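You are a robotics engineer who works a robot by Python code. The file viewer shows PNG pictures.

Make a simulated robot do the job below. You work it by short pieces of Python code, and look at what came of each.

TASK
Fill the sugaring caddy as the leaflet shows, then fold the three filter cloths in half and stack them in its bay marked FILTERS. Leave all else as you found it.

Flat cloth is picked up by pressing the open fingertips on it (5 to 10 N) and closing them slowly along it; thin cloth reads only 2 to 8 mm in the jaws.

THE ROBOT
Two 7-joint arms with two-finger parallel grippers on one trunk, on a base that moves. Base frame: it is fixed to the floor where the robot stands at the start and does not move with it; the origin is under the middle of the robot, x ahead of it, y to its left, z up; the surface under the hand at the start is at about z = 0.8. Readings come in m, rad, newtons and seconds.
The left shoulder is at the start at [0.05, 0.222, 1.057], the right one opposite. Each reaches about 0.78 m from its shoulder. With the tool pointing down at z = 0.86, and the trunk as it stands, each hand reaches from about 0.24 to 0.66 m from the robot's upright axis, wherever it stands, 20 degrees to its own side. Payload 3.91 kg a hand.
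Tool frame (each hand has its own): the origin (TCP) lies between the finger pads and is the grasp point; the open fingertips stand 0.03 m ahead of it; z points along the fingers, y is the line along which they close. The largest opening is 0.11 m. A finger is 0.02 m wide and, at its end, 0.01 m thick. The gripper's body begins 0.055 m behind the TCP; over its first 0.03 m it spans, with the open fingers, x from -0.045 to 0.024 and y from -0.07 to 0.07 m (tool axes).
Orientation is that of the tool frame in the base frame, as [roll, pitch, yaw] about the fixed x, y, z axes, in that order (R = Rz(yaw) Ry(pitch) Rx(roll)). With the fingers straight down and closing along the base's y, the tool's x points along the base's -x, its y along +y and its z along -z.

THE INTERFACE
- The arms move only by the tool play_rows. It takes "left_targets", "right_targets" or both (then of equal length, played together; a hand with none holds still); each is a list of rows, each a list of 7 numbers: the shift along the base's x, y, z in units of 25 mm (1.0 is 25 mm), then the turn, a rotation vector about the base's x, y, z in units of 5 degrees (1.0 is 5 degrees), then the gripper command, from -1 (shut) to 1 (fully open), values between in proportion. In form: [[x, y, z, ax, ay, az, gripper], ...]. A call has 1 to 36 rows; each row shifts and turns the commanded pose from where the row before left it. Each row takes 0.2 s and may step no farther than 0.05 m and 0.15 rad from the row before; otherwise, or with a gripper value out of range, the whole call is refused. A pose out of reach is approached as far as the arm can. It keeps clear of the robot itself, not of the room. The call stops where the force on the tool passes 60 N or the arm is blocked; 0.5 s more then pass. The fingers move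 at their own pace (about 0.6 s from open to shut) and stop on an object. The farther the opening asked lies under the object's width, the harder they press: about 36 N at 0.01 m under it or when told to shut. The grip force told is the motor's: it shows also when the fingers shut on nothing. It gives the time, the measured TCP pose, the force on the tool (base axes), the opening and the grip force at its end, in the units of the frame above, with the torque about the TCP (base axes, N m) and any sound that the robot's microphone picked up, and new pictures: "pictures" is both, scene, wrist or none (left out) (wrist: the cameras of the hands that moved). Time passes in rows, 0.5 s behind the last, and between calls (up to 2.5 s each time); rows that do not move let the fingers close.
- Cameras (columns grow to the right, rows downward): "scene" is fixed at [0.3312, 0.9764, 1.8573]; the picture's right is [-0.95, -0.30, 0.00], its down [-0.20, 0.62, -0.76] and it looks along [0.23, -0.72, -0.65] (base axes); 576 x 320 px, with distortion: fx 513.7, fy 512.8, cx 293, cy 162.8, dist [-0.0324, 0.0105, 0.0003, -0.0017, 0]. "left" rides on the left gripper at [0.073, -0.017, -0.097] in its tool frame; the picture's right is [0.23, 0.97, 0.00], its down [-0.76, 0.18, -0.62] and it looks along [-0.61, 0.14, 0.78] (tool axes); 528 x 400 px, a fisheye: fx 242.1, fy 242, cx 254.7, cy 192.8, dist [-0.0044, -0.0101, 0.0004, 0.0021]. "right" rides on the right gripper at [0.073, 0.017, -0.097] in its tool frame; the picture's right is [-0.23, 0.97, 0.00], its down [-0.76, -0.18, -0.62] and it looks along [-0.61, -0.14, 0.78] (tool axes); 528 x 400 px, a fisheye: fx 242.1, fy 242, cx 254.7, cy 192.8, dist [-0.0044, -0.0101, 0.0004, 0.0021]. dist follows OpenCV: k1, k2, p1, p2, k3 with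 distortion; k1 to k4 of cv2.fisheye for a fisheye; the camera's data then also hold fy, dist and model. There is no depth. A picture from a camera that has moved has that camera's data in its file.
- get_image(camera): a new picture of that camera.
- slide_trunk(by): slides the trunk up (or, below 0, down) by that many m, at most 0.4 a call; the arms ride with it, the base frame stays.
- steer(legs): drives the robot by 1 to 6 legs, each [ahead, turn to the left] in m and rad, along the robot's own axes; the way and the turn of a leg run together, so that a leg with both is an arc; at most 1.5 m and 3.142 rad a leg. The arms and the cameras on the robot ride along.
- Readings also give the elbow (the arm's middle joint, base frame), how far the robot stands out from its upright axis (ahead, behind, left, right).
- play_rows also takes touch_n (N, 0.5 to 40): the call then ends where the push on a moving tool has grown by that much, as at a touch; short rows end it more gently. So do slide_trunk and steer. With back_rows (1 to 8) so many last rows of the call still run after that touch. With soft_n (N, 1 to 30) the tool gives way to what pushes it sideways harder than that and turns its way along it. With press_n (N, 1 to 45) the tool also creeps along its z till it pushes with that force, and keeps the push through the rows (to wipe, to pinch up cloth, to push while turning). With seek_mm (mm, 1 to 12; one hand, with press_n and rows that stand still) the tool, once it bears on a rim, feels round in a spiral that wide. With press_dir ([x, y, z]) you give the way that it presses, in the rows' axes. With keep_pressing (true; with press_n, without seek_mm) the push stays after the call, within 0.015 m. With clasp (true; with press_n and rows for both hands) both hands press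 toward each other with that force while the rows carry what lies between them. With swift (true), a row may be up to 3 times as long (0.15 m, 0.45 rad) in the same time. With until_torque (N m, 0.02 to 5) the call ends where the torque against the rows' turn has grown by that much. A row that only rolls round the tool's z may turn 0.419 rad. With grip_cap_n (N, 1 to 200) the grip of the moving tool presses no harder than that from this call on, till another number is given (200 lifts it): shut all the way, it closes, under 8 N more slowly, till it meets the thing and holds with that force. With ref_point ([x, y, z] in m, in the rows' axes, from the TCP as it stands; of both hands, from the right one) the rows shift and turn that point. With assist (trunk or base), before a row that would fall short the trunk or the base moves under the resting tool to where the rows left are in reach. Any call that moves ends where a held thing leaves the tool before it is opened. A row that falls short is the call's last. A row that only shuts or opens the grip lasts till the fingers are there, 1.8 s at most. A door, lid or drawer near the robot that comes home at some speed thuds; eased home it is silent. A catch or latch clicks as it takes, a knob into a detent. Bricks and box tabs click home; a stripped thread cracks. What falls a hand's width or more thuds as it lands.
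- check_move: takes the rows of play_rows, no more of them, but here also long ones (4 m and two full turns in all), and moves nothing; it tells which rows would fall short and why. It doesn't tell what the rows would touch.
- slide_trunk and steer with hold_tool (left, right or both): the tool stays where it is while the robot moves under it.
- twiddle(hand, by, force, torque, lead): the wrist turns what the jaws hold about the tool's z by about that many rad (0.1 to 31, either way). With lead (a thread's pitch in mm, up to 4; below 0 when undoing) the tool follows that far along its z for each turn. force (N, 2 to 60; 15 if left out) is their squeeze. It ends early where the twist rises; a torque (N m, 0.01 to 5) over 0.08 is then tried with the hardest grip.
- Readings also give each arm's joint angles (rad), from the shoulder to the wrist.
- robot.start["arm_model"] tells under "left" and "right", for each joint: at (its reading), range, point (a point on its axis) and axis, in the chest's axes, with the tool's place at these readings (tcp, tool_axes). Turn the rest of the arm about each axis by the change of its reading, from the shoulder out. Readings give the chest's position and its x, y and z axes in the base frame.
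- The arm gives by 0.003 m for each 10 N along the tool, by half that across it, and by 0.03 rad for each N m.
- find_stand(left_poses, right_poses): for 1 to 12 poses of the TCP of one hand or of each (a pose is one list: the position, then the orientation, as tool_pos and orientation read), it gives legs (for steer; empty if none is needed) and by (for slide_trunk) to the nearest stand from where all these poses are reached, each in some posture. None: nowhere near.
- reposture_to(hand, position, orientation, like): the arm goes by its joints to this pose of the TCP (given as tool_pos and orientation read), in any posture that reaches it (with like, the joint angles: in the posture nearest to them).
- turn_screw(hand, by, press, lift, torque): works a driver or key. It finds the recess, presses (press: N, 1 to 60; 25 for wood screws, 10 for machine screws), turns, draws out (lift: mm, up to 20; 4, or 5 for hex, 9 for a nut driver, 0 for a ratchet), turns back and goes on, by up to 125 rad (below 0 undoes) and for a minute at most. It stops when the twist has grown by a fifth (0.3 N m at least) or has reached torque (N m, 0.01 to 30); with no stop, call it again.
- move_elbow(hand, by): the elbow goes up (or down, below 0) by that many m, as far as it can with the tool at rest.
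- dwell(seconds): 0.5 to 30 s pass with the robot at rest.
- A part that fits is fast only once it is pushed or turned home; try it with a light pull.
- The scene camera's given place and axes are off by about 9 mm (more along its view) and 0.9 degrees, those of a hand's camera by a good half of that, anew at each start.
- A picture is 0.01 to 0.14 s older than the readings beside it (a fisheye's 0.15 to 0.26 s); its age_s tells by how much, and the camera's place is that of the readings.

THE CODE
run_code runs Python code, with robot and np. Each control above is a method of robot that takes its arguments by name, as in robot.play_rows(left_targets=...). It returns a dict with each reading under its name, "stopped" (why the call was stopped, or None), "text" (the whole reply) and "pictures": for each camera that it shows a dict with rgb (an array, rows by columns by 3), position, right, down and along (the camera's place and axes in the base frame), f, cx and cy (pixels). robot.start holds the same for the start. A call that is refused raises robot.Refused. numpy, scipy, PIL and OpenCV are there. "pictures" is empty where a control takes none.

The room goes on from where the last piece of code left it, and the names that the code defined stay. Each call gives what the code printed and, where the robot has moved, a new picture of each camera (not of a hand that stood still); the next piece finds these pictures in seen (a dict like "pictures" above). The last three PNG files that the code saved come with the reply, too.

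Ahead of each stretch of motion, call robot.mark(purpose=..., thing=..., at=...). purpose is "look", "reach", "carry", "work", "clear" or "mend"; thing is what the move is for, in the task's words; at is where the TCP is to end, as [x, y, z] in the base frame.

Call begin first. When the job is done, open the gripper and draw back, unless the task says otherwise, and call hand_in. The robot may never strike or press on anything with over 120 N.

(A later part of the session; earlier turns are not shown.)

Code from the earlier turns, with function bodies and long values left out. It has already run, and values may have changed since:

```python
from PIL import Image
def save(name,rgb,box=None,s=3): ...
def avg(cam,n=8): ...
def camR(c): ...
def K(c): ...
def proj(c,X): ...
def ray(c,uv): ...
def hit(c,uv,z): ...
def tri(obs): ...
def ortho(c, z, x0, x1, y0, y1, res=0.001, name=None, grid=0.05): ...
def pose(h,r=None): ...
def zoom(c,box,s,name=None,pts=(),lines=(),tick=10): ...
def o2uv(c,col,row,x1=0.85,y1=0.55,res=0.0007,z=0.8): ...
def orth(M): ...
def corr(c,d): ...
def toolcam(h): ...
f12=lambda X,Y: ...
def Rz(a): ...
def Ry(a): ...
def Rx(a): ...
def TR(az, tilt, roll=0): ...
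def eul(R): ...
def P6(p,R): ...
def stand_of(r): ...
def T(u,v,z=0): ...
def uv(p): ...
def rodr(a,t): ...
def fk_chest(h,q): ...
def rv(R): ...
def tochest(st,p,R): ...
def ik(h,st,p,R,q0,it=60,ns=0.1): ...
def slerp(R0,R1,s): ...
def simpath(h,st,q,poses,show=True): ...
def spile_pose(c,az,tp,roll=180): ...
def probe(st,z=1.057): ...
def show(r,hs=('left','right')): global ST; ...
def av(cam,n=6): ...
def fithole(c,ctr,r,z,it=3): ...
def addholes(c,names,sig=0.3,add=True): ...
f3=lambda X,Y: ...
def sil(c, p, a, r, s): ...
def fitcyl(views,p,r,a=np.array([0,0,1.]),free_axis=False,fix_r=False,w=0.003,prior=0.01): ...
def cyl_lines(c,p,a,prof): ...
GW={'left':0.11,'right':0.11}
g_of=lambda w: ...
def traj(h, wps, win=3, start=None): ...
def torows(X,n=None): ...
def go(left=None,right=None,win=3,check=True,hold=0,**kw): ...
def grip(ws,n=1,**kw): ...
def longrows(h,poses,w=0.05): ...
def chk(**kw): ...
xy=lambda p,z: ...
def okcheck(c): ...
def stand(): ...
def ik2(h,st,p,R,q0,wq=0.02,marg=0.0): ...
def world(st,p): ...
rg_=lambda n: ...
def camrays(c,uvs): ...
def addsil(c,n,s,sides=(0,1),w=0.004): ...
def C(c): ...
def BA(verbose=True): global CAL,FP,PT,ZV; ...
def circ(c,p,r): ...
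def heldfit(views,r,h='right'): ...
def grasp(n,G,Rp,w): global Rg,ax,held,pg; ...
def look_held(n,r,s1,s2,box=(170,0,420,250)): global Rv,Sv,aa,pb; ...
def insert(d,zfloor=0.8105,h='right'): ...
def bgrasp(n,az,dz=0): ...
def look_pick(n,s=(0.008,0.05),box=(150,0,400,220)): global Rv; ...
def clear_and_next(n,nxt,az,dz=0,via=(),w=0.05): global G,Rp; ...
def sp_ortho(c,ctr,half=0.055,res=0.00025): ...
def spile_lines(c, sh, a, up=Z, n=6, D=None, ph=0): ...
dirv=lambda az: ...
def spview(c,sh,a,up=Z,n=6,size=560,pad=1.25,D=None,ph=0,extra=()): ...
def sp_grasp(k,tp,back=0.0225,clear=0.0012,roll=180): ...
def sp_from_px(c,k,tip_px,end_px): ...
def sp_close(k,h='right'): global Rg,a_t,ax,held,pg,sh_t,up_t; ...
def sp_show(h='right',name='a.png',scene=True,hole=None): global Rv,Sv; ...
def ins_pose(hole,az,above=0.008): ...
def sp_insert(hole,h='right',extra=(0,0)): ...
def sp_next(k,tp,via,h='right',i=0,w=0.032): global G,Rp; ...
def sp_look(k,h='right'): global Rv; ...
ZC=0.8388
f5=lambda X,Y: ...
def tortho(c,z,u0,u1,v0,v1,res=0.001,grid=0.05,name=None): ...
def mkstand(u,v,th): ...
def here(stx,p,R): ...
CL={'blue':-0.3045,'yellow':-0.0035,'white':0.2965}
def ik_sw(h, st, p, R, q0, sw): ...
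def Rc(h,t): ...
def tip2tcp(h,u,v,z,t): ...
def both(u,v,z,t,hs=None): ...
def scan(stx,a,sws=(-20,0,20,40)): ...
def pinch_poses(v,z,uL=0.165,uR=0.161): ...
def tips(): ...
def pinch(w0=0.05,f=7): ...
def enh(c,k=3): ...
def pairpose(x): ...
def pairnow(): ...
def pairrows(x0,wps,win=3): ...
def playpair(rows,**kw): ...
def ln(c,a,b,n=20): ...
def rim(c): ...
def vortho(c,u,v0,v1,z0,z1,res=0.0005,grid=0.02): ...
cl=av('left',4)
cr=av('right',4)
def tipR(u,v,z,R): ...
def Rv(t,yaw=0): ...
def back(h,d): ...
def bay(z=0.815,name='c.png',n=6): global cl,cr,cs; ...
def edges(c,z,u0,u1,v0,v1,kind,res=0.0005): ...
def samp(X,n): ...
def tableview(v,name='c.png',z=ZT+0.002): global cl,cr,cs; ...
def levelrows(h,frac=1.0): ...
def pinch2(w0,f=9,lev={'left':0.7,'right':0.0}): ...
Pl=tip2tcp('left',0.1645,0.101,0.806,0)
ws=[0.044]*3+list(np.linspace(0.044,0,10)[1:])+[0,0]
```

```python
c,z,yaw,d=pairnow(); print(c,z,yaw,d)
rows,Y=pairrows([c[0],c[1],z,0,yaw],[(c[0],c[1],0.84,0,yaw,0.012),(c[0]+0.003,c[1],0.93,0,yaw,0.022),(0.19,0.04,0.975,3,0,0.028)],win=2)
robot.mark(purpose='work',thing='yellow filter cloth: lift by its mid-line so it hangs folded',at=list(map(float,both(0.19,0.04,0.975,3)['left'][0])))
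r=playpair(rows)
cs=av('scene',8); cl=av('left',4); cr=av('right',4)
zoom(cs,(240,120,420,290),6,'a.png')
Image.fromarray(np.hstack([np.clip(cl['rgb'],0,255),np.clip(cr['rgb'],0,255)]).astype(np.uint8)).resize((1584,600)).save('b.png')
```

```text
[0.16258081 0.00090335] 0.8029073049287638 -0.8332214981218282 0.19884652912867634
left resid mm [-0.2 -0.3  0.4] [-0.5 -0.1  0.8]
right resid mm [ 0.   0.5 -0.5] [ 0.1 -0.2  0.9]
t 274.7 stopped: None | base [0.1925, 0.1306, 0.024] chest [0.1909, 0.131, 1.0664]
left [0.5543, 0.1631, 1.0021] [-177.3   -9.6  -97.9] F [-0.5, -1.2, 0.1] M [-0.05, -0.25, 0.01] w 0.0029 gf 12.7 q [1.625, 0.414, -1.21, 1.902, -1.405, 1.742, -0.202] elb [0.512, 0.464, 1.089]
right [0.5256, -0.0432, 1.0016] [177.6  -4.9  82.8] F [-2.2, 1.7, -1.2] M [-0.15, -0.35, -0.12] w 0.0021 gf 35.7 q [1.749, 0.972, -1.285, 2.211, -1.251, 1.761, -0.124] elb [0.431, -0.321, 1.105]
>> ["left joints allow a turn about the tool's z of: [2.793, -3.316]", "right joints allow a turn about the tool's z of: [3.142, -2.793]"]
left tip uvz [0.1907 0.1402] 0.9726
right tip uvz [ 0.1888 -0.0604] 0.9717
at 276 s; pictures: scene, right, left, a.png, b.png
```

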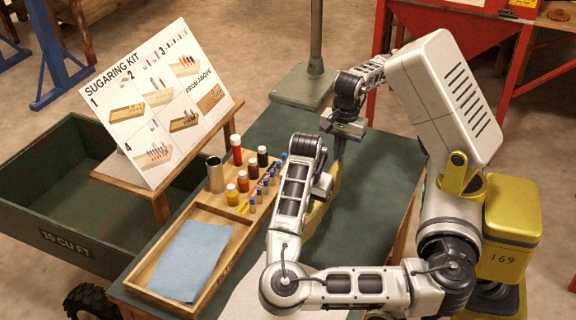

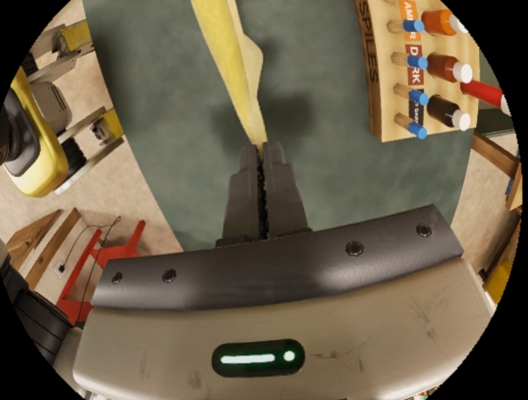

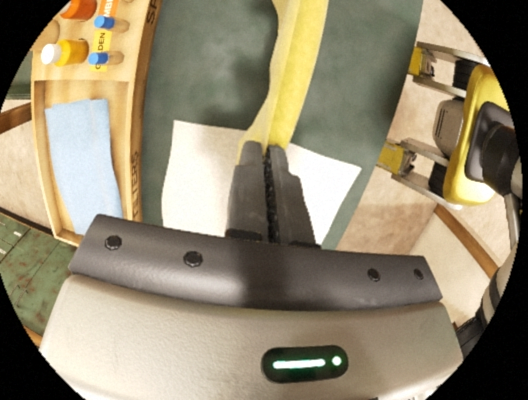

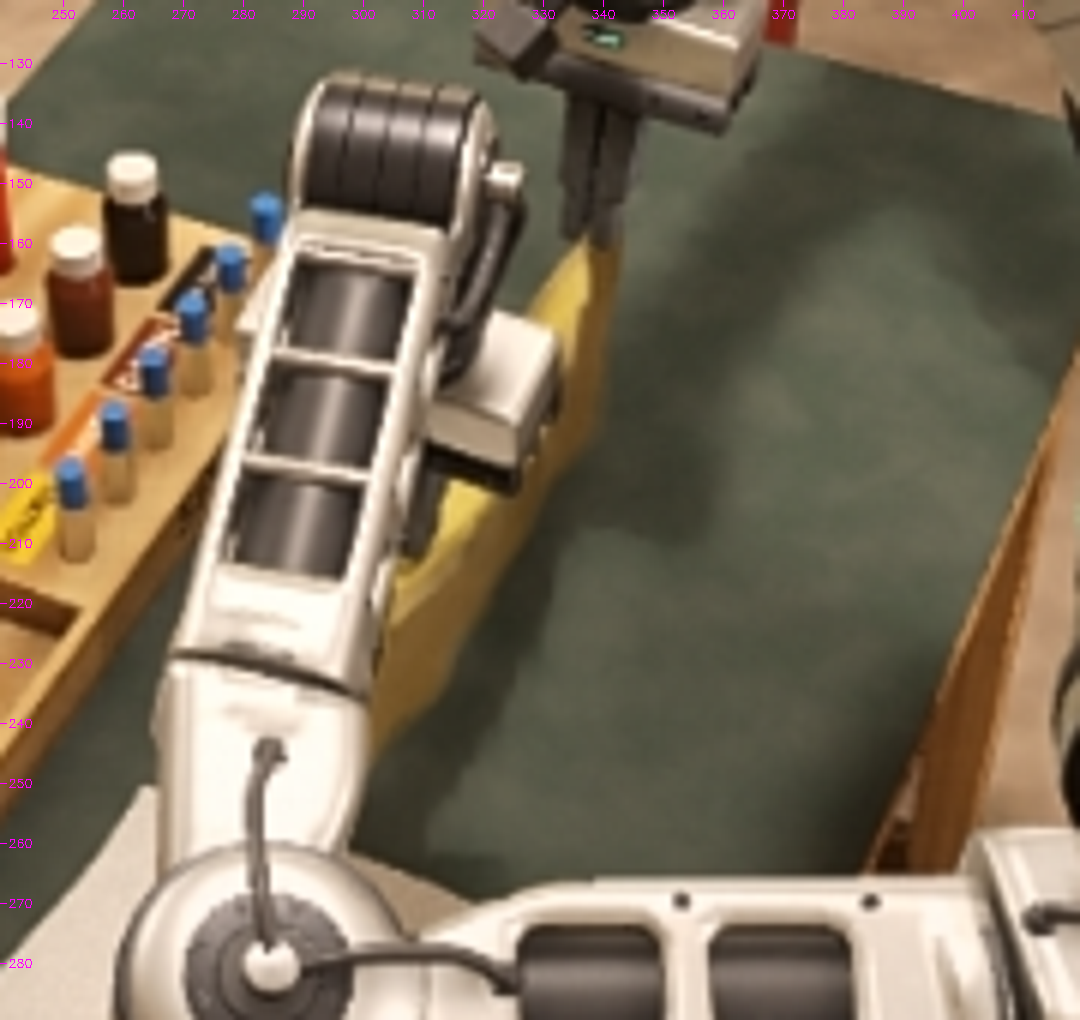

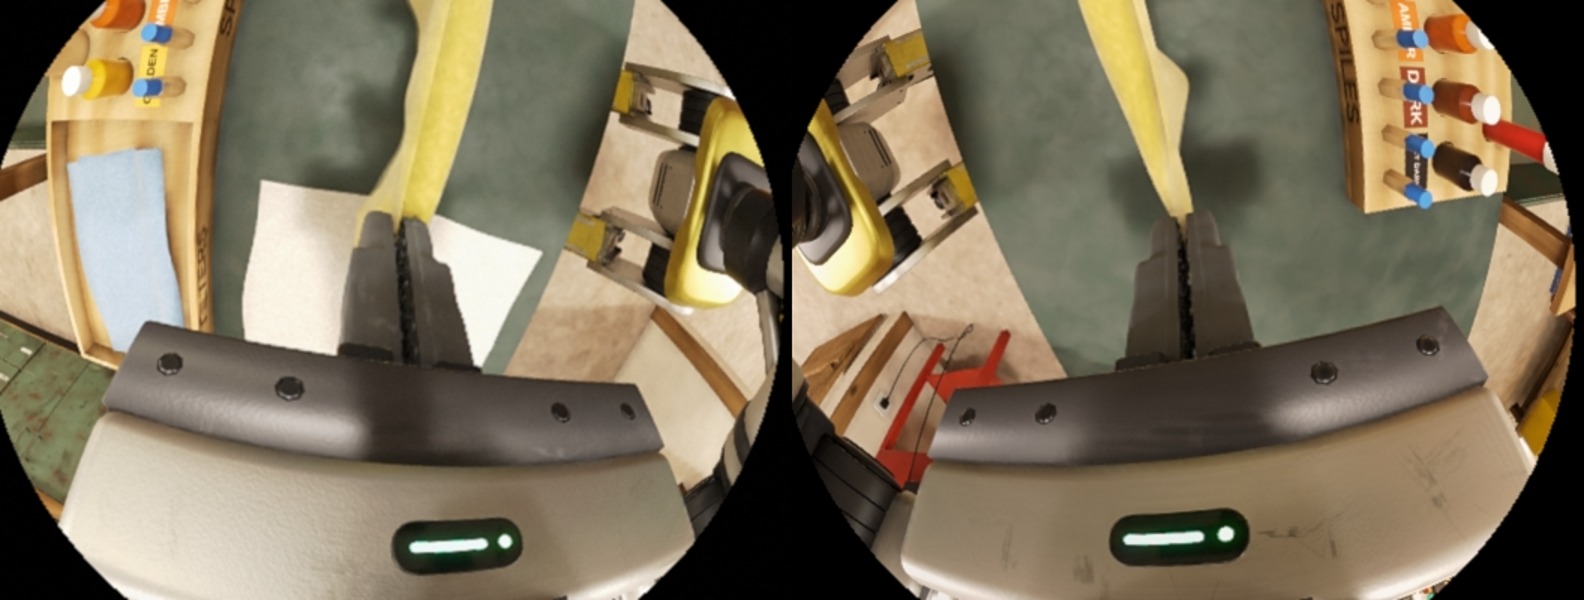

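```python
VY=0.273
c,z,yaw,d=pairnow()
rows,Y=pairrows([c[0],c[1],z,3,0],[(0.245,0.19,0.99,12,0,0.035),(0.305,VY,0.992,20,0,0.035),(0.47,VY,0.988,34,0,0.03),(0.530,VY,0.968,37,0,0.018)],win=3)
robot.mark(purpose='carry',thing='yellow filter cloth to the FILTERS bay',at=list(map(float,both(0.530,VY,0.968,37)['left'][0])))
r=playpair(rows)
cs=av('scene',8); cl=av('left',4); cr=av('right',4)
Image.fromarray(np.vstack([vortho(c,0.536,0.09,0.47,0.80,1.0,0.0004) for c in (cs,cl,cr)])).save('a.png')
A=tortho(cl,ZC,0.32,0.58,0.26,0.46,0.0004,0.02); B=tortho(cr,ZC,0.32,0.58,0.06,0.26,0.0004,0.02)
Image.fromarray(np.hstack([A,B])).save('b.png')
```

```text
left resid mm [1.1 0.  0.5] [ 0.4  0.3 -0. ]
right resid mm [-0.6 -0.2 -0.4] [0.  0.6 0. ]
t 280.8 stopped: None | base [0.1925, 0.1306, 0.024] chest [0.1908, 0.1311, 1.0586]
left [0.9044, 0.3519, 0.9911] [-142.7   -7.8 -103.3] F [-0.5, -0.6, 0.3] M [-0.12, -0.15, 0.09] w 0.0029 gf 13.0 q [1.585, 0.337, -1.126, 0.632, -1.813, 1.187, -1.539] elb [0.52, 0.442, 1.071]
right [0.8771, 0.146, 0.9919] [142.7  -4.1  85.6] F [-2.8, 0.9, -0.4] M [-0.13, -0.13, 0.19] w 0.0021 gf 36.2 q [1.728, -0.112, -1.562, 0.585, -1.915, 1.204, -0.689] elb [0.535, -0.03, 1.105]
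>> ["left joints allow a turn about the tool's z of: [1.396, -4.538]", "right joints allow a turn about the tool's z of: [3.665, -2.269]"]
left tip uvz [0.5297 0.3728] 0.9674
right tip uvz [0.5297 0.1729] 0.9681
at 281 s; pictures: scene, right, left, a.png, b.png
```

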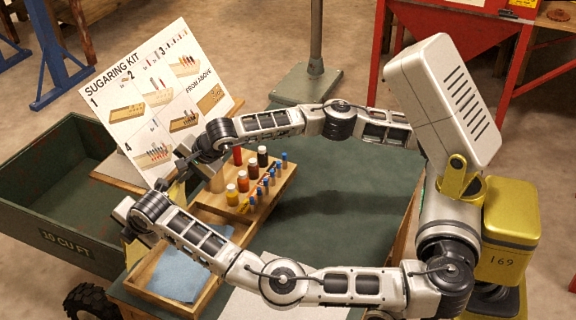

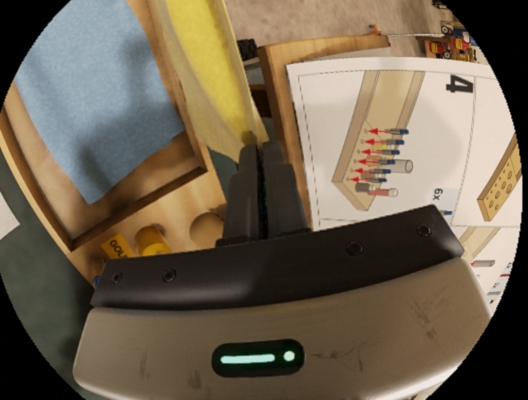

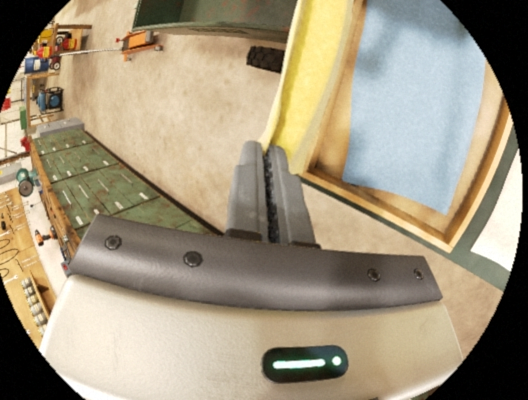

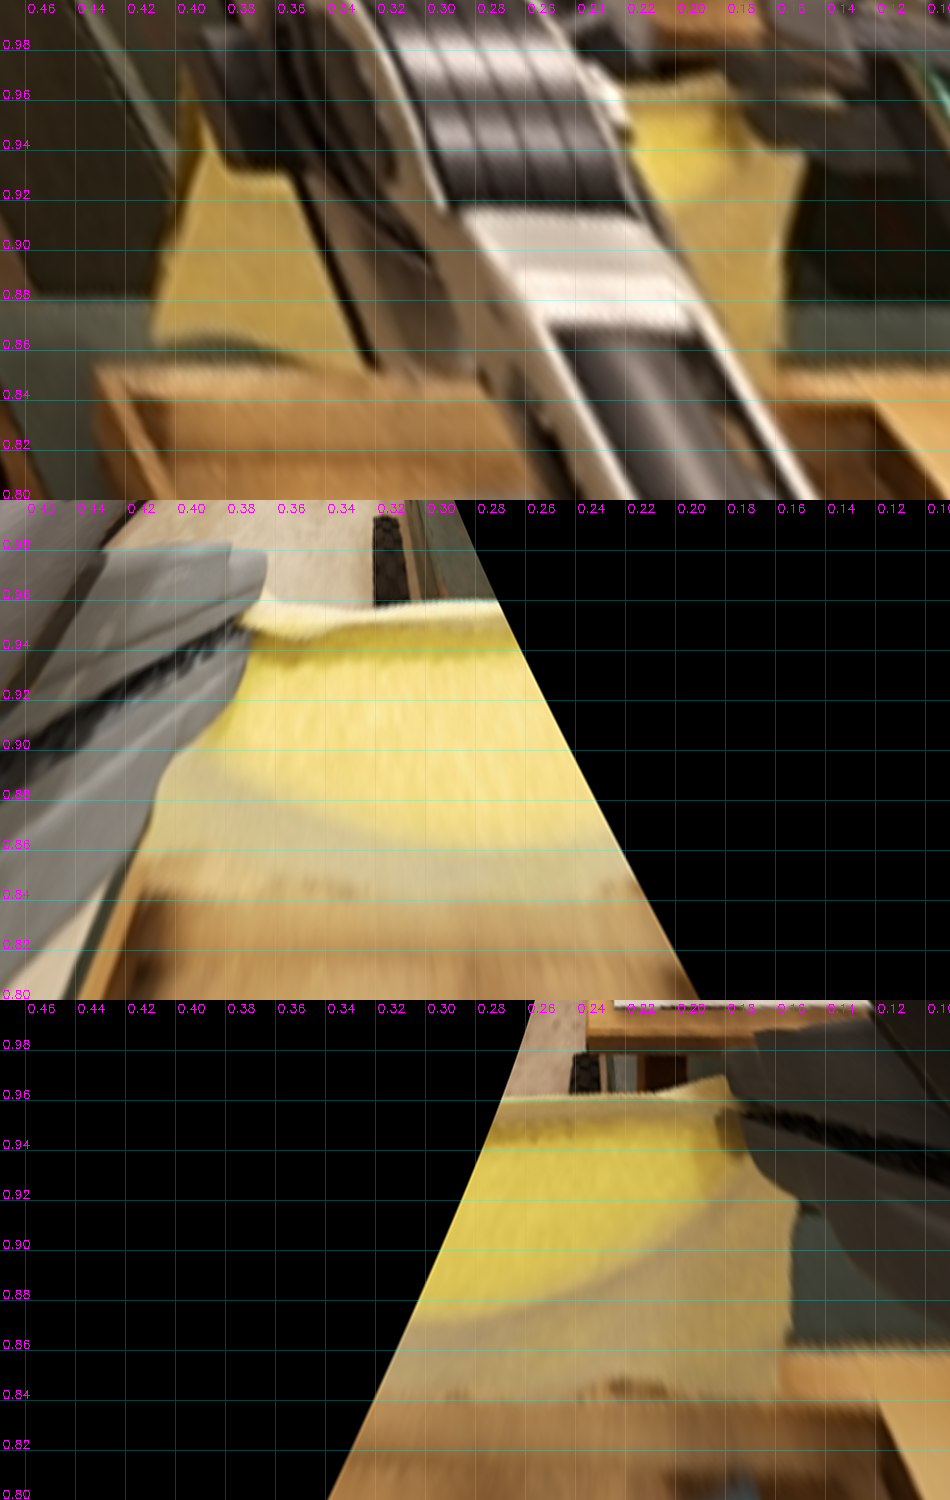

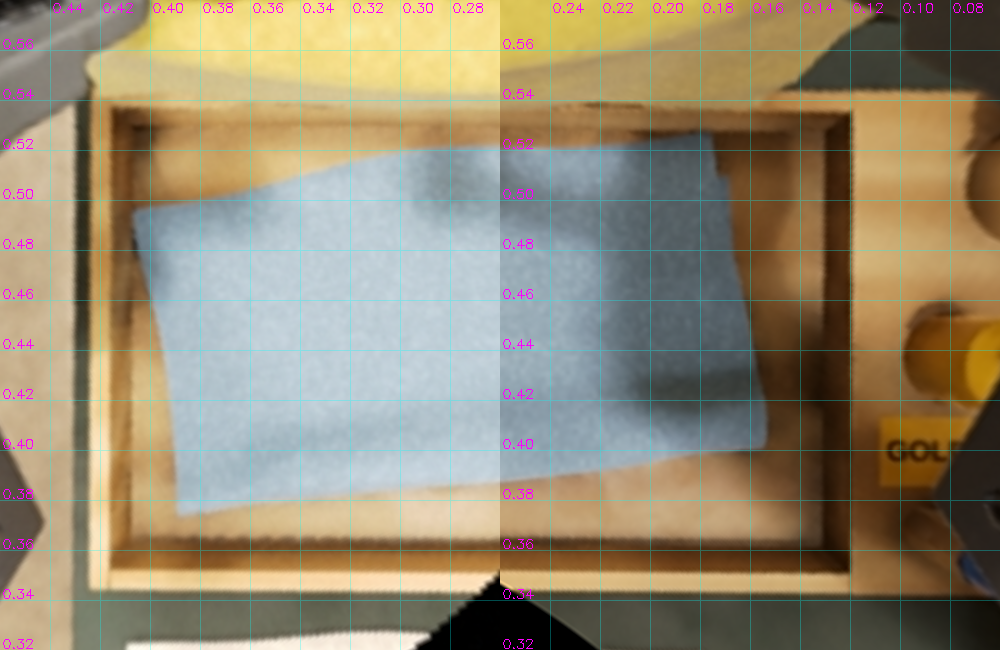

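```python
rows,Y=pairrows([0.530,VY,0.968,37,0],[(0.516,VY,0.960,37,1,0.012),(0.504,VY-0.001,0.936,37,2,0.013),(0.425,VY-0.003,0.856,32,2,0.016),(0.398,VY-0.003,0.842,28,2,0.012)],win=2)
robot.mark(purpose='carry',thing='yellow filter cloth: lay it folded on the blue one in the FILTERS bay',at=list(map(float,both(0.398,VY,0.842,28)['left'][0])))
r=playpair(rows)
bay(0.82)
```

```text
left resid mm [-0.3 -0.3 -0.5] [0.2 0.1 0.2]
right resid mm [-0.4 -0.2  0. ] [ 0.1 -0.2  0. ]
t 284.9 stopped: None | base [0.1926, 0.1306, 0.024] chest [0.1909, 0.1311, 1.0586]
left [0.7727, 0.3662, 0.868] [-151.4   -9.4 -100.3] F [-0.2, -0.7, 0.8] M [0.14, -0.11, 0.09] w 0.0027 gf 13.2 q [1.265, 0.798, -1.197, 1.497, -1.876, 1.185, -1.077] elb [0.444, 0.56, 0.999]
right [0.7545, 0.1594, 0.8682] [151.7  -4.2  86.8] F [0.9, 0.1, 1.1] M [0.24, 0.19, 0.09] w 0.0021 gf 36.3 q [1.581, 0.155, -1.667, 1.342, -2.005, 1.286, -0.197] elb [0.544, -0.109, 1.06]
>> ["left joints allow a turn about the tool's z of: [1.92, -4.189]", "right joints allow a turn about the tool's z of: [3.665, -2.793]"]
left tip uvz [0.3937 0.37  ] 0.842
right tip uvz [0.4023 0.1705] 0.8419
at 285 s; pictures: scene, right, left, c.png
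```

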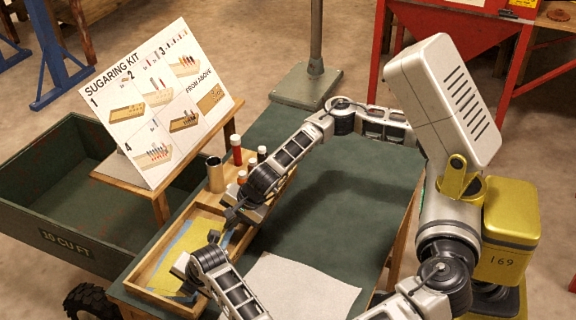

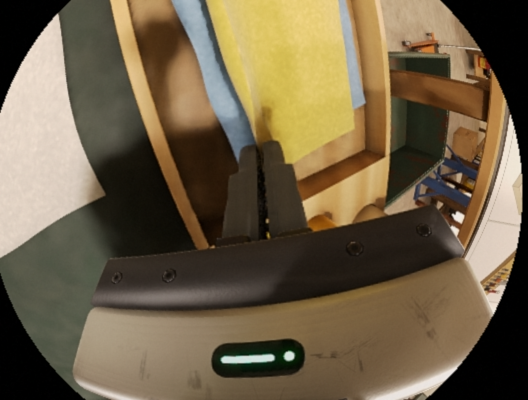

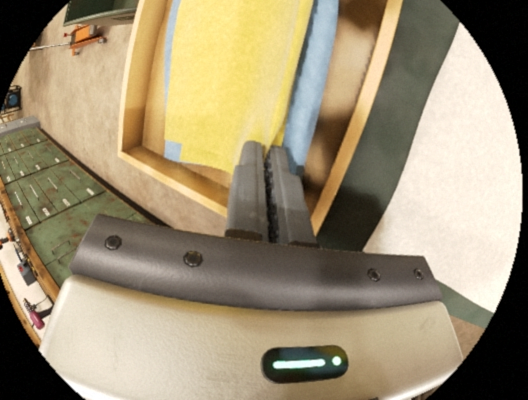

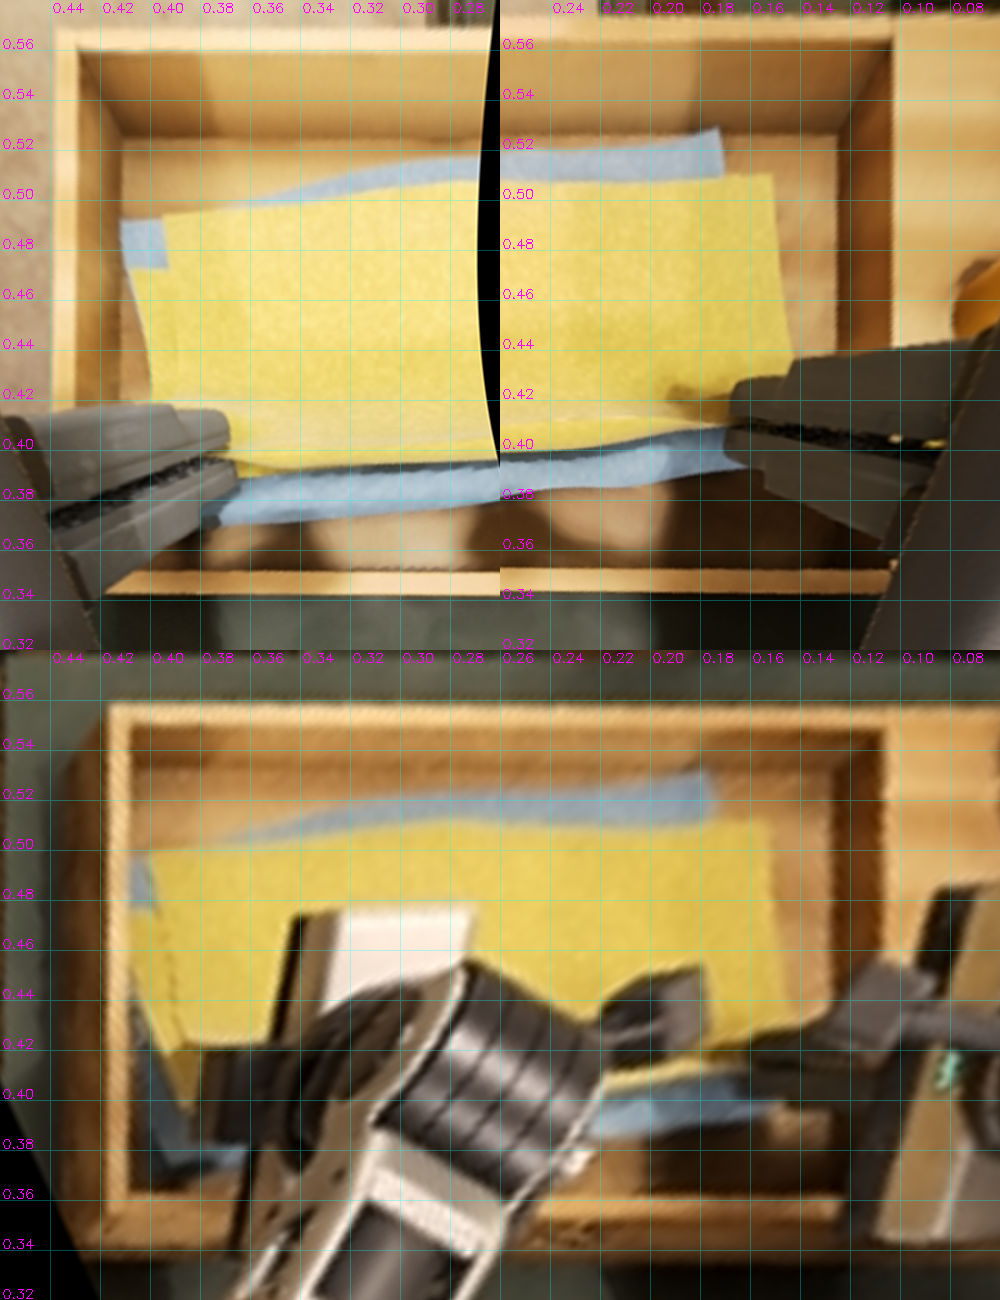

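```python
robot.mark(purpose='clear',thing='yellow filter cloth',at=list(map(float,back('left',0.055)[0])))
grip({'left':0.02,'right':0.02},n=2)
r=go(left=[(*back('left',0.055),0.024,0.02)],right=[(*back('right',0.055),0.024,0.02)],win=2); tips()
bay(0.82)
```

```text
t 285.6 stopped: None | base [0.1926, 0.1306, 0.024] chest [0.1909, 0.1311, 1.0586]
left [0.7737, 0.3666, 0.868] [-151.4   -9.4 -100.3] F [-0.7, 0.3, 1.4] M [0.01, -0.19, 0.06] w 0.0197 gf 0.1 q [1.265, 0.796, -1.196, 1.491, -1.874, 1.185, -1.08] elb [0.444, 0.559, 0.999]
right [0.7545, 0.1595, 0.8681] [151.7  -4.2  86.8] F [0.9, -0.2, 1.0] M [0.23, 0.2, 0.09] w 0.0202 gf 0.0 q [1.581, 0.155, -1.667, 1.342, -2.005, 1.285, -0.197] elb [0.544, -0.109, 1.06]
>> ["left joints allow a turn about the tool's z of: [1.92, -4.189]", "right joints allow a turn about the tool's z of: [3.665, -2.793]"]
t 287.0 stopped: None | base [0.1926, 0.1306, 0.024] chest [0.1909, 0.1311, 1.0586]
left [0.7492, 0.3783, 0.916] [-151.3   -9.4 -100.3] F [0.9, 1.6, 0.4] M [-0.09, -0.04, -0.21] w 0.0227 gf 0.1 q [1.326, 0.881, -1.152, 1.611, -1.817, 1.286, -1.051] elb [0.43, 0.577, 1.017]
right [0.7284, 0.1566, 0.9163] [151.7  -4.2  86.7] F [-0.9, 0.1, -1.8] M [0.08, -0.01, -0.15] w 0.023 gf 0.1 q [1.667, 0.201, -1.616, 1.478, -1.948, 1.391, -0.148] elb [0.541, -0.123, 1.086]
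>> ["left joints allow a turn about the tool's z of: [1.92, -4.712]", "right joints allow a turn about the tool's z of: [3.665, -2.793]"]
  n 5 left err mm [ 0.  -0.8  0.4] deg [-0.01 -0.06  0.01]
  n 5 right err mm [ 0.1 -0.8 -0.1] deg [-0.   -0.   -0.11]
left tip uvz [0.3688 0.3789] 0.89
right tip uvz [0.3768 0.1643] 0.89
at 287 s; pictures: scene, right, left, c.png
```

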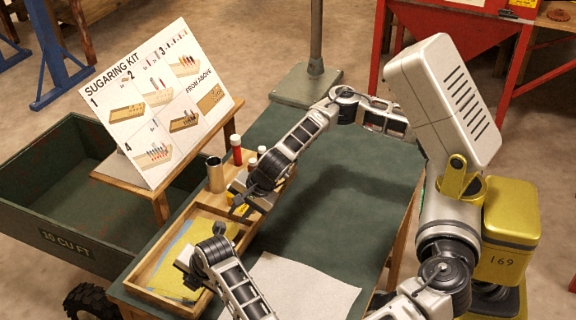

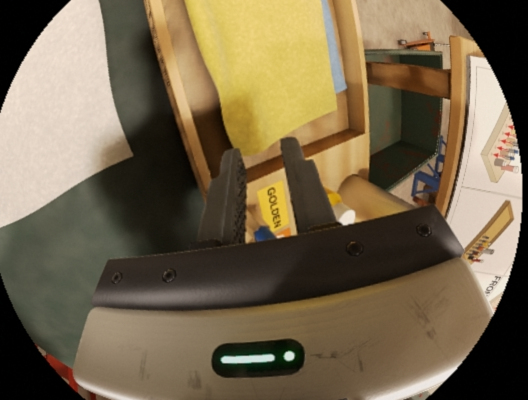

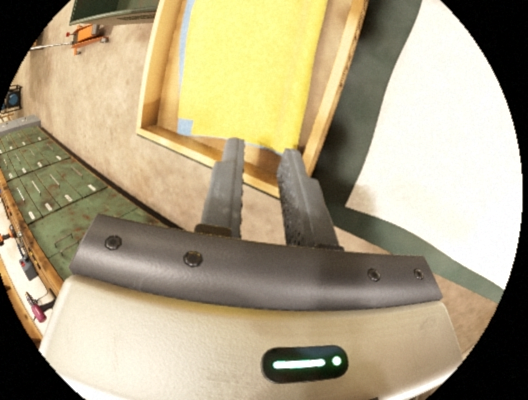

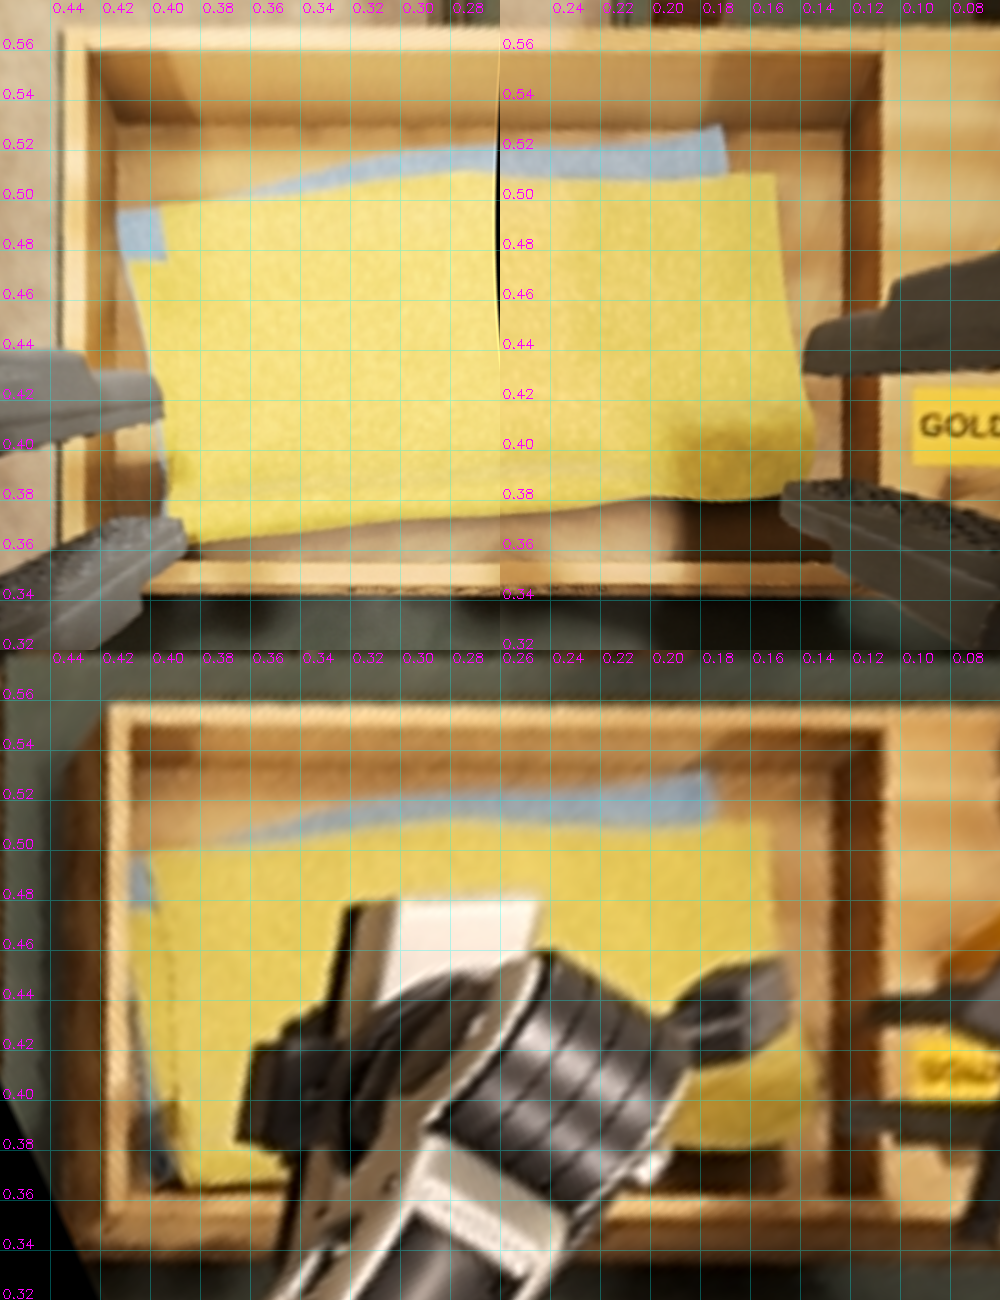

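```python
VW=CL['white']; Ph=pinch_poses(VW,0.83,0.167,0.163)
robot.mark(purpose='reach',thing='white filter cloth',at=list(map(float,Ph['left'][0])))
Lw=[(*tip2tcp('left',0.30,0.387,0.90,18),0.036,0.035),(*tip2tcp('left',0.185,VW+0.1,0.87,2),0.044,0.035),(*Ph['left'],0.044,0.02)]
Rw=[(*tip2tcp('right',0.31,0.175,0.903,18),0.03,0.035),(*tip2tcp('right',0.182,VW-0.1,0.87,2),0.036,0.035),(*Ph['right'],0.036,0.02)]
r=go(left=Lw,right=Rw); tips()
tableview(VW); W0v=(cs,cl,cr)
```

```text
t 289.5 stopped: None | base [0.1926, 0.1306, 0.024] chest [0.1908, 0.1311, 1.059]
left [0.565, 0.4207, 0.8607] [180.   -9.6 -97.5] F [0.8, -0.9, 1.6] M [0.16, -0.08, 0.2] w 0.0429 gf 0.0 q [1.236, 1.225, -1.216, 2.011, -1.518, 1.555, -0.96] elb [0.343, 0.631, 1.027]
right [0.5337, 0.2155, 0.8597] [-179.8   -4.9   82.5] F [-1.5, 0.1, 1.4] M [0.06, -0.29, 0.09] w 0.035 gf 0.0 q [1.527, 0.089, -1.562, 1.747, -1.63, 1.499, 0.243] elb [0.544, -0.089, 1.046]
>> ["left joints allow a turn about the tool's z of: [1.92, -3.84]", "right joints allow a turn about the tool's z of: [2.793, -3.142]"]
  n 11 left err mm [-0.4  0.4  0.2] deg [ 0.37 -0.07 -0.06]
  n 11 right err mm [-0.8  0.8 -0.2] deg [-0.05  0.21 -0.03]
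left tip uvz [0.1665 0.3971] 0.8311
right tip uvz [0.162  0.1971] 0.8298
at 290 s; pictures: scene, right, left, c.png
```

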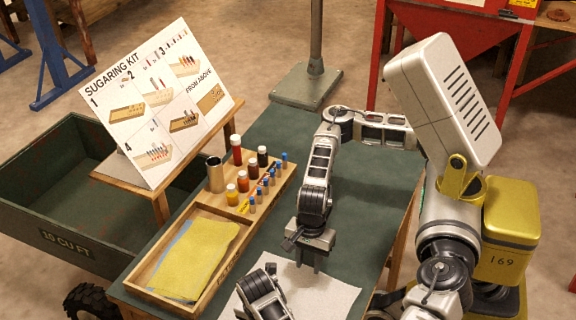

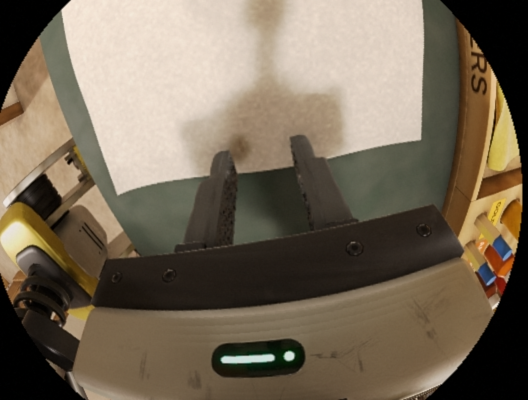

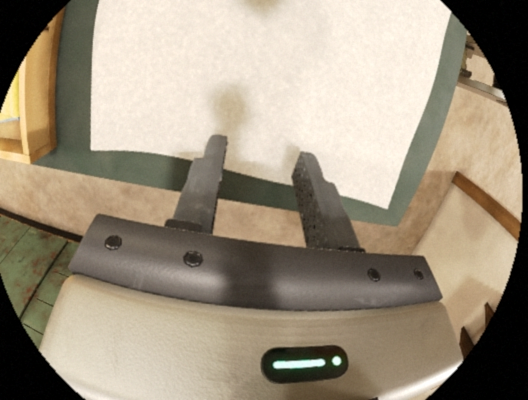

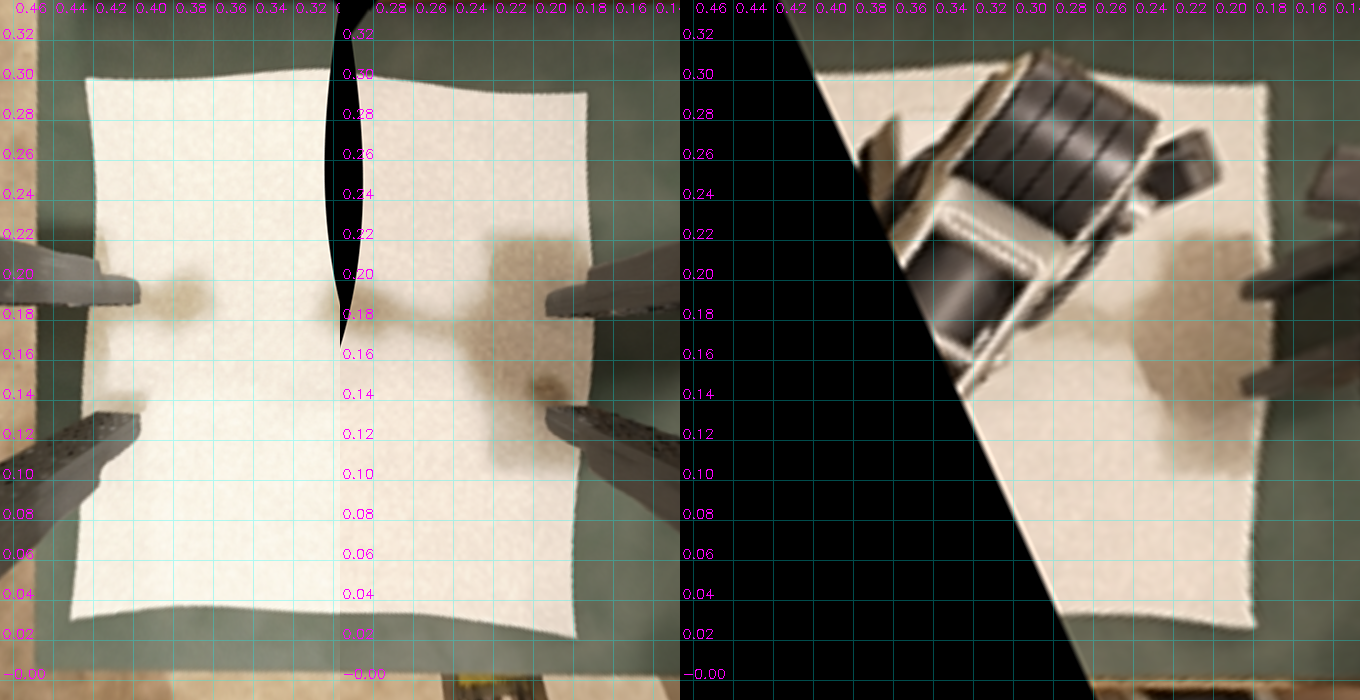

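```python
VW=0.2995; Pr=tip2tcp('right',0.160,VW-0.1,0.806,0)
robot.mark(purpose='work',thing='white filter cloth: pinch its mid-line',at=list(map(float,Pr[0])))
r=go(right=[(*Pr,0.036,0.012)],win=1.5); tips()
ws=[0.036]*4+list(np.linspace(0.036,0,9)[1:])+[0,0]
r=show(robot.play_rows(right_targets=[[0.]*6+[g_of(w)] for w in ws],press_n=9,press_dir=[0,0,-1]),['right']); GW['right']=0; tips()
tableview(CL['white']); zoom(cr,(170,60,360,250),5,'a.png'); zoom(cl,(170,0,400,250),4,'b.png')
```

```text
t 290.6 stopped: None | base [0.1926, 0.1306, 0.024] chest [0.1909, 0.1311, 1.0591]
right [0.5321, 0.2177, 0.8358] [179.8  -5.1  82.5] F [-1.1, 0.1, 0.8] M [-0.01, -0.19, 0.14] w 0.035 gf 0.0 q [1.491, 0.082, -1.604, 1.744, -1.684, 1.459, 0.251] elb [0.543, -0.087, 1.034]
>> ["right joints allow a turn about the tool's z of: [2.967, -3.142]"]
  n 4 right err mm [ 0.2 -0.4 -0.1] deg [ 0.07 -0.22 -0.06]
left tip uvz [0.1668 0.3969] 0.8313
right tip uvz [0.1603 0.1992] 0.8059
t 295.2 stopped: None | base [0.1926, 0.1306, 0.024] chest [0.1905, 0.131, 1.0591]
right [0.5325, 0.2178, 0.8325] [179.9  -5.7  82.8] F [-1.4, 0.6, 8.8] M [0.08, -0.06, 0.03] w 0.0022 gf 36.1 q [1.48, 0.089, -1.607, 1.745, -1.691, 1.445, 0.241] elb [0.543, -0.089, 1.031]
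>> ["right joints allow a turn about the tool's z of: [2.793, -3.142]"]
left tip uvz [0.1664 0.3966] 0.8308
right tip uvz [0.1606 0.1996] 0.8026
at 295 s; pictures: scene, right, c.png, a.png, b.png
```

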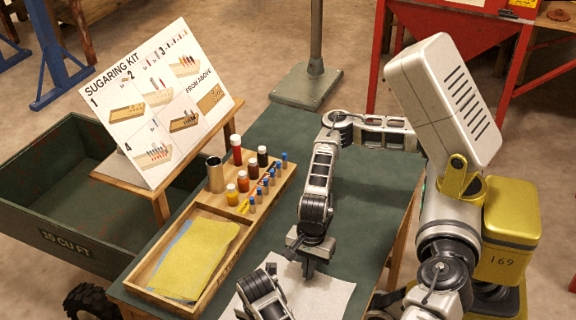

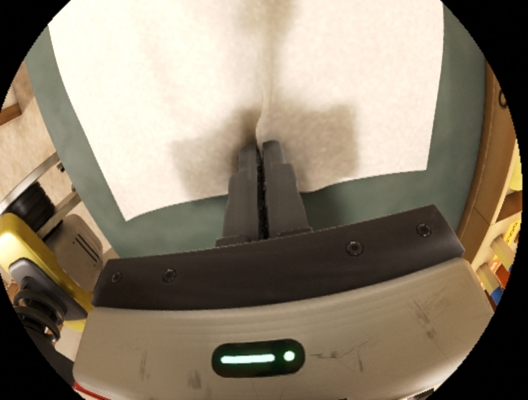

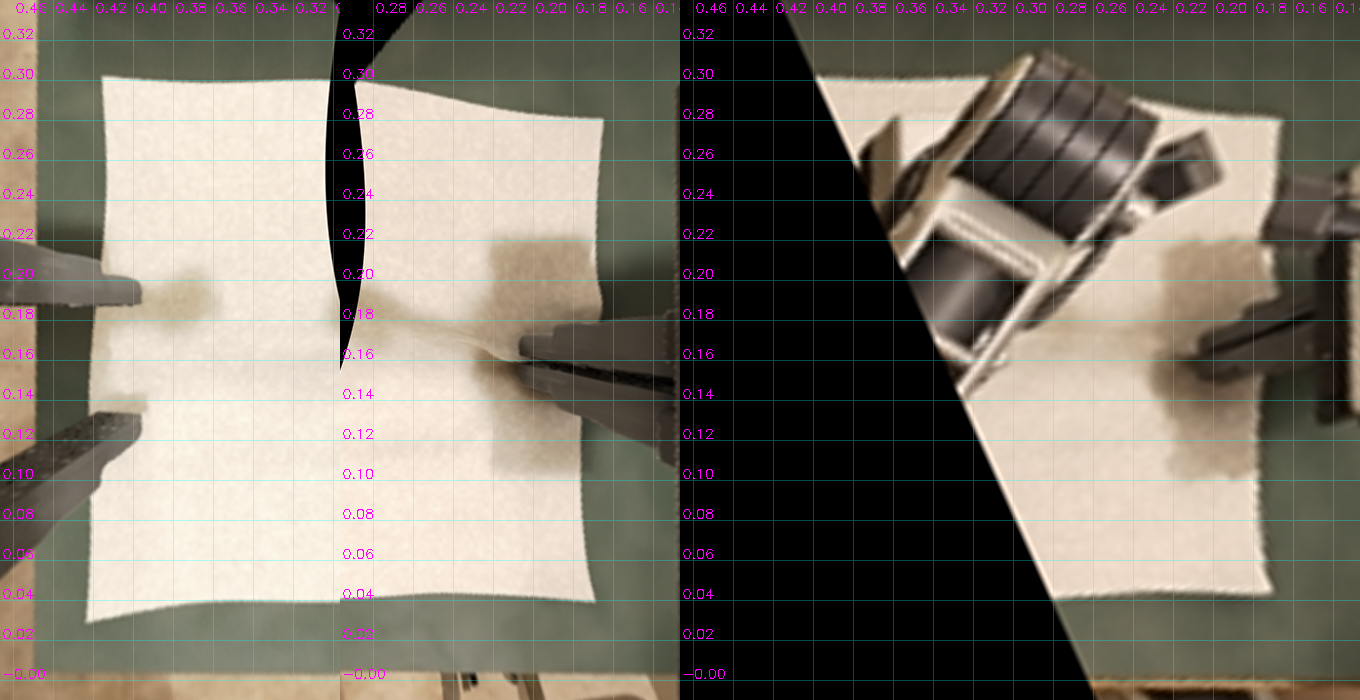

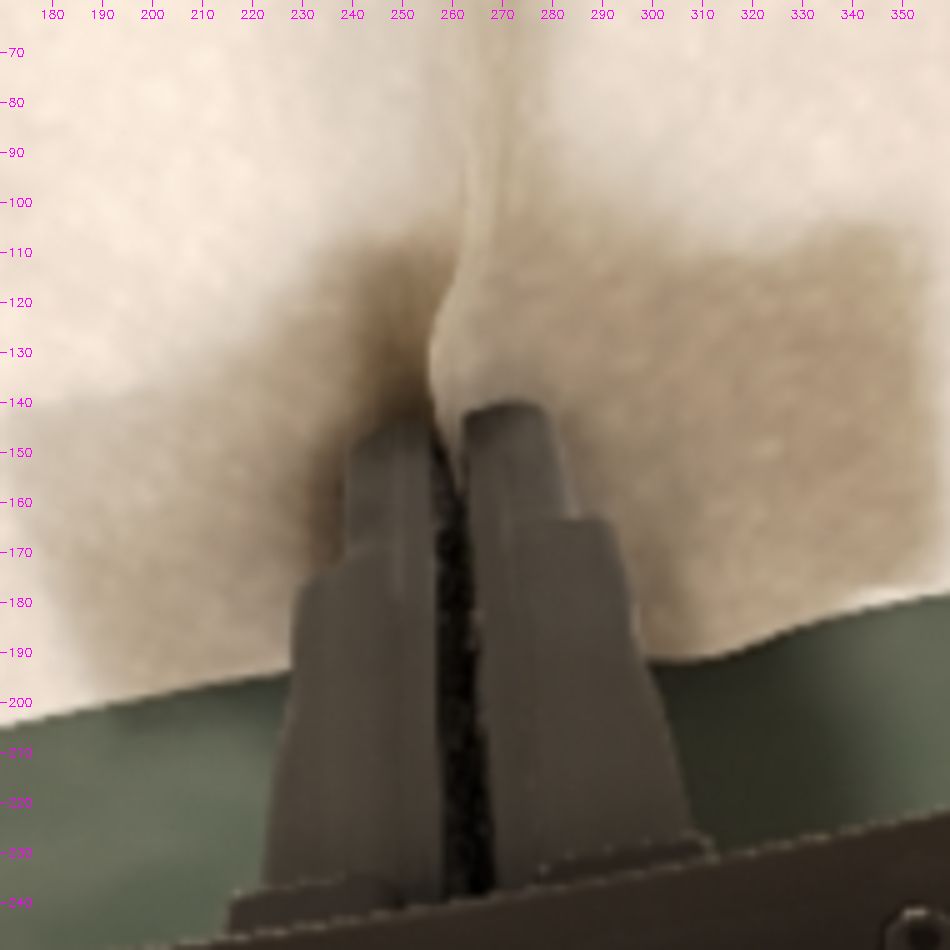

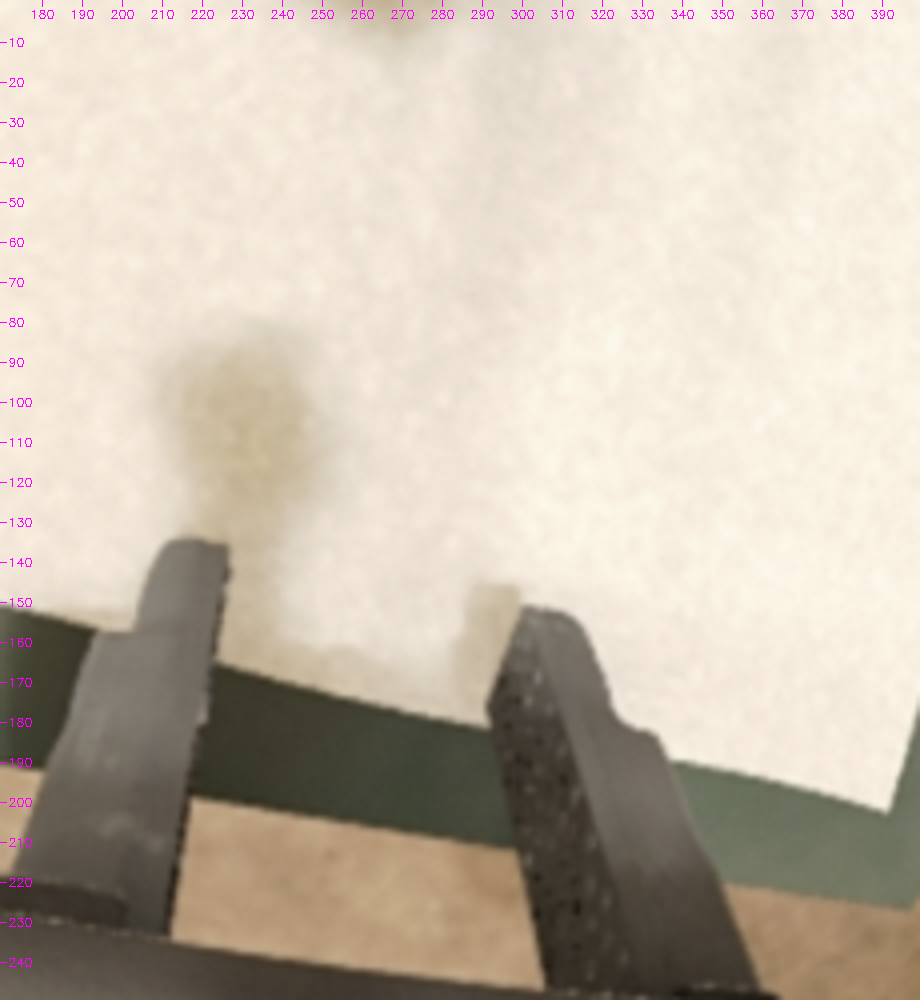

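```python
Pl=tip2tcp('left',0.1665,0.396,0.807,0)
robot.mark(purpose='work',thing='white filter cloth: pinch its mid-line',at=list(map(float,Pl[0])))
r=go(left=[(*Pl,0.037,0.012)],win=1.5); tips()
ws=[0.037]*4+list(np.linspace(0.037,0,9)[1:])+[0,0]
rows=[[0.]*6+[g_of(w)] for w in ws]; rows[0][:6]=list(map(float,levelrows('left',1.0)))
r=show(robot.play_rows(left_targets=rows,press_n=8,press_dir=[0,0,-1]),['left']); GW['left']=0; tips()
tableview(CL['white']); zoom(cl,(190,60,400,250),5,'a.png')
```

```text
t 296.3 stopped: None | base [0.1925, 0.1306, 0.024] chest [0.1905, 0.131, 1.0591]
left [0.5642, 0.4194, 0.8363] [-180.   -10.2  -97.6] F [0.0, 0.3, 2.2] M [-0.02, -0.19, 0.28] w 0.0382 gf 0.1 q [1.182, 1.225, -1.239, 2.004, -1.557, 1.491, -0.976] elb [0.341, 0.631, 1.02]
>> ["left joints allow a turn about the tool's z of: [1.92, -3.84]"]
  n 4 left err mm [-0.7 -0.4 -0.2] deg [-0.19  0.05 -0.19]
left tip uvz [0.1659 0.3954] 0.8068
right tip uvz [0.1606 0.1996] 0.8026
left y_z before 0.0004 after 0.0
t 300.7 stopped: None | base [0.1925, 0.1306, 0.024] chest [0.1901, 0.1308, 1.0591]
left [0.5648, 0.4196, 0.8326] [-179.9  -10.3  -97.5] F [-1.1, -0.2, 7.7] M [0.04, -0.11, 0.23] w 0.0022 gf 36.3 q [1.171, 1.222, -1.241, 1.997, -1.564, 1.482, -0.979] elb [0.342, 0.63, 1.019]
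>> ["left joints allow a turn about the tool's z of: [1.92, -3.84]"]
left tip uvz [0.1665 0.3956] 0.8031
right tip uvz [0.1606 0.1996] 0.8027
at 301 s; pictures: scene, left, c.png, a.png
```

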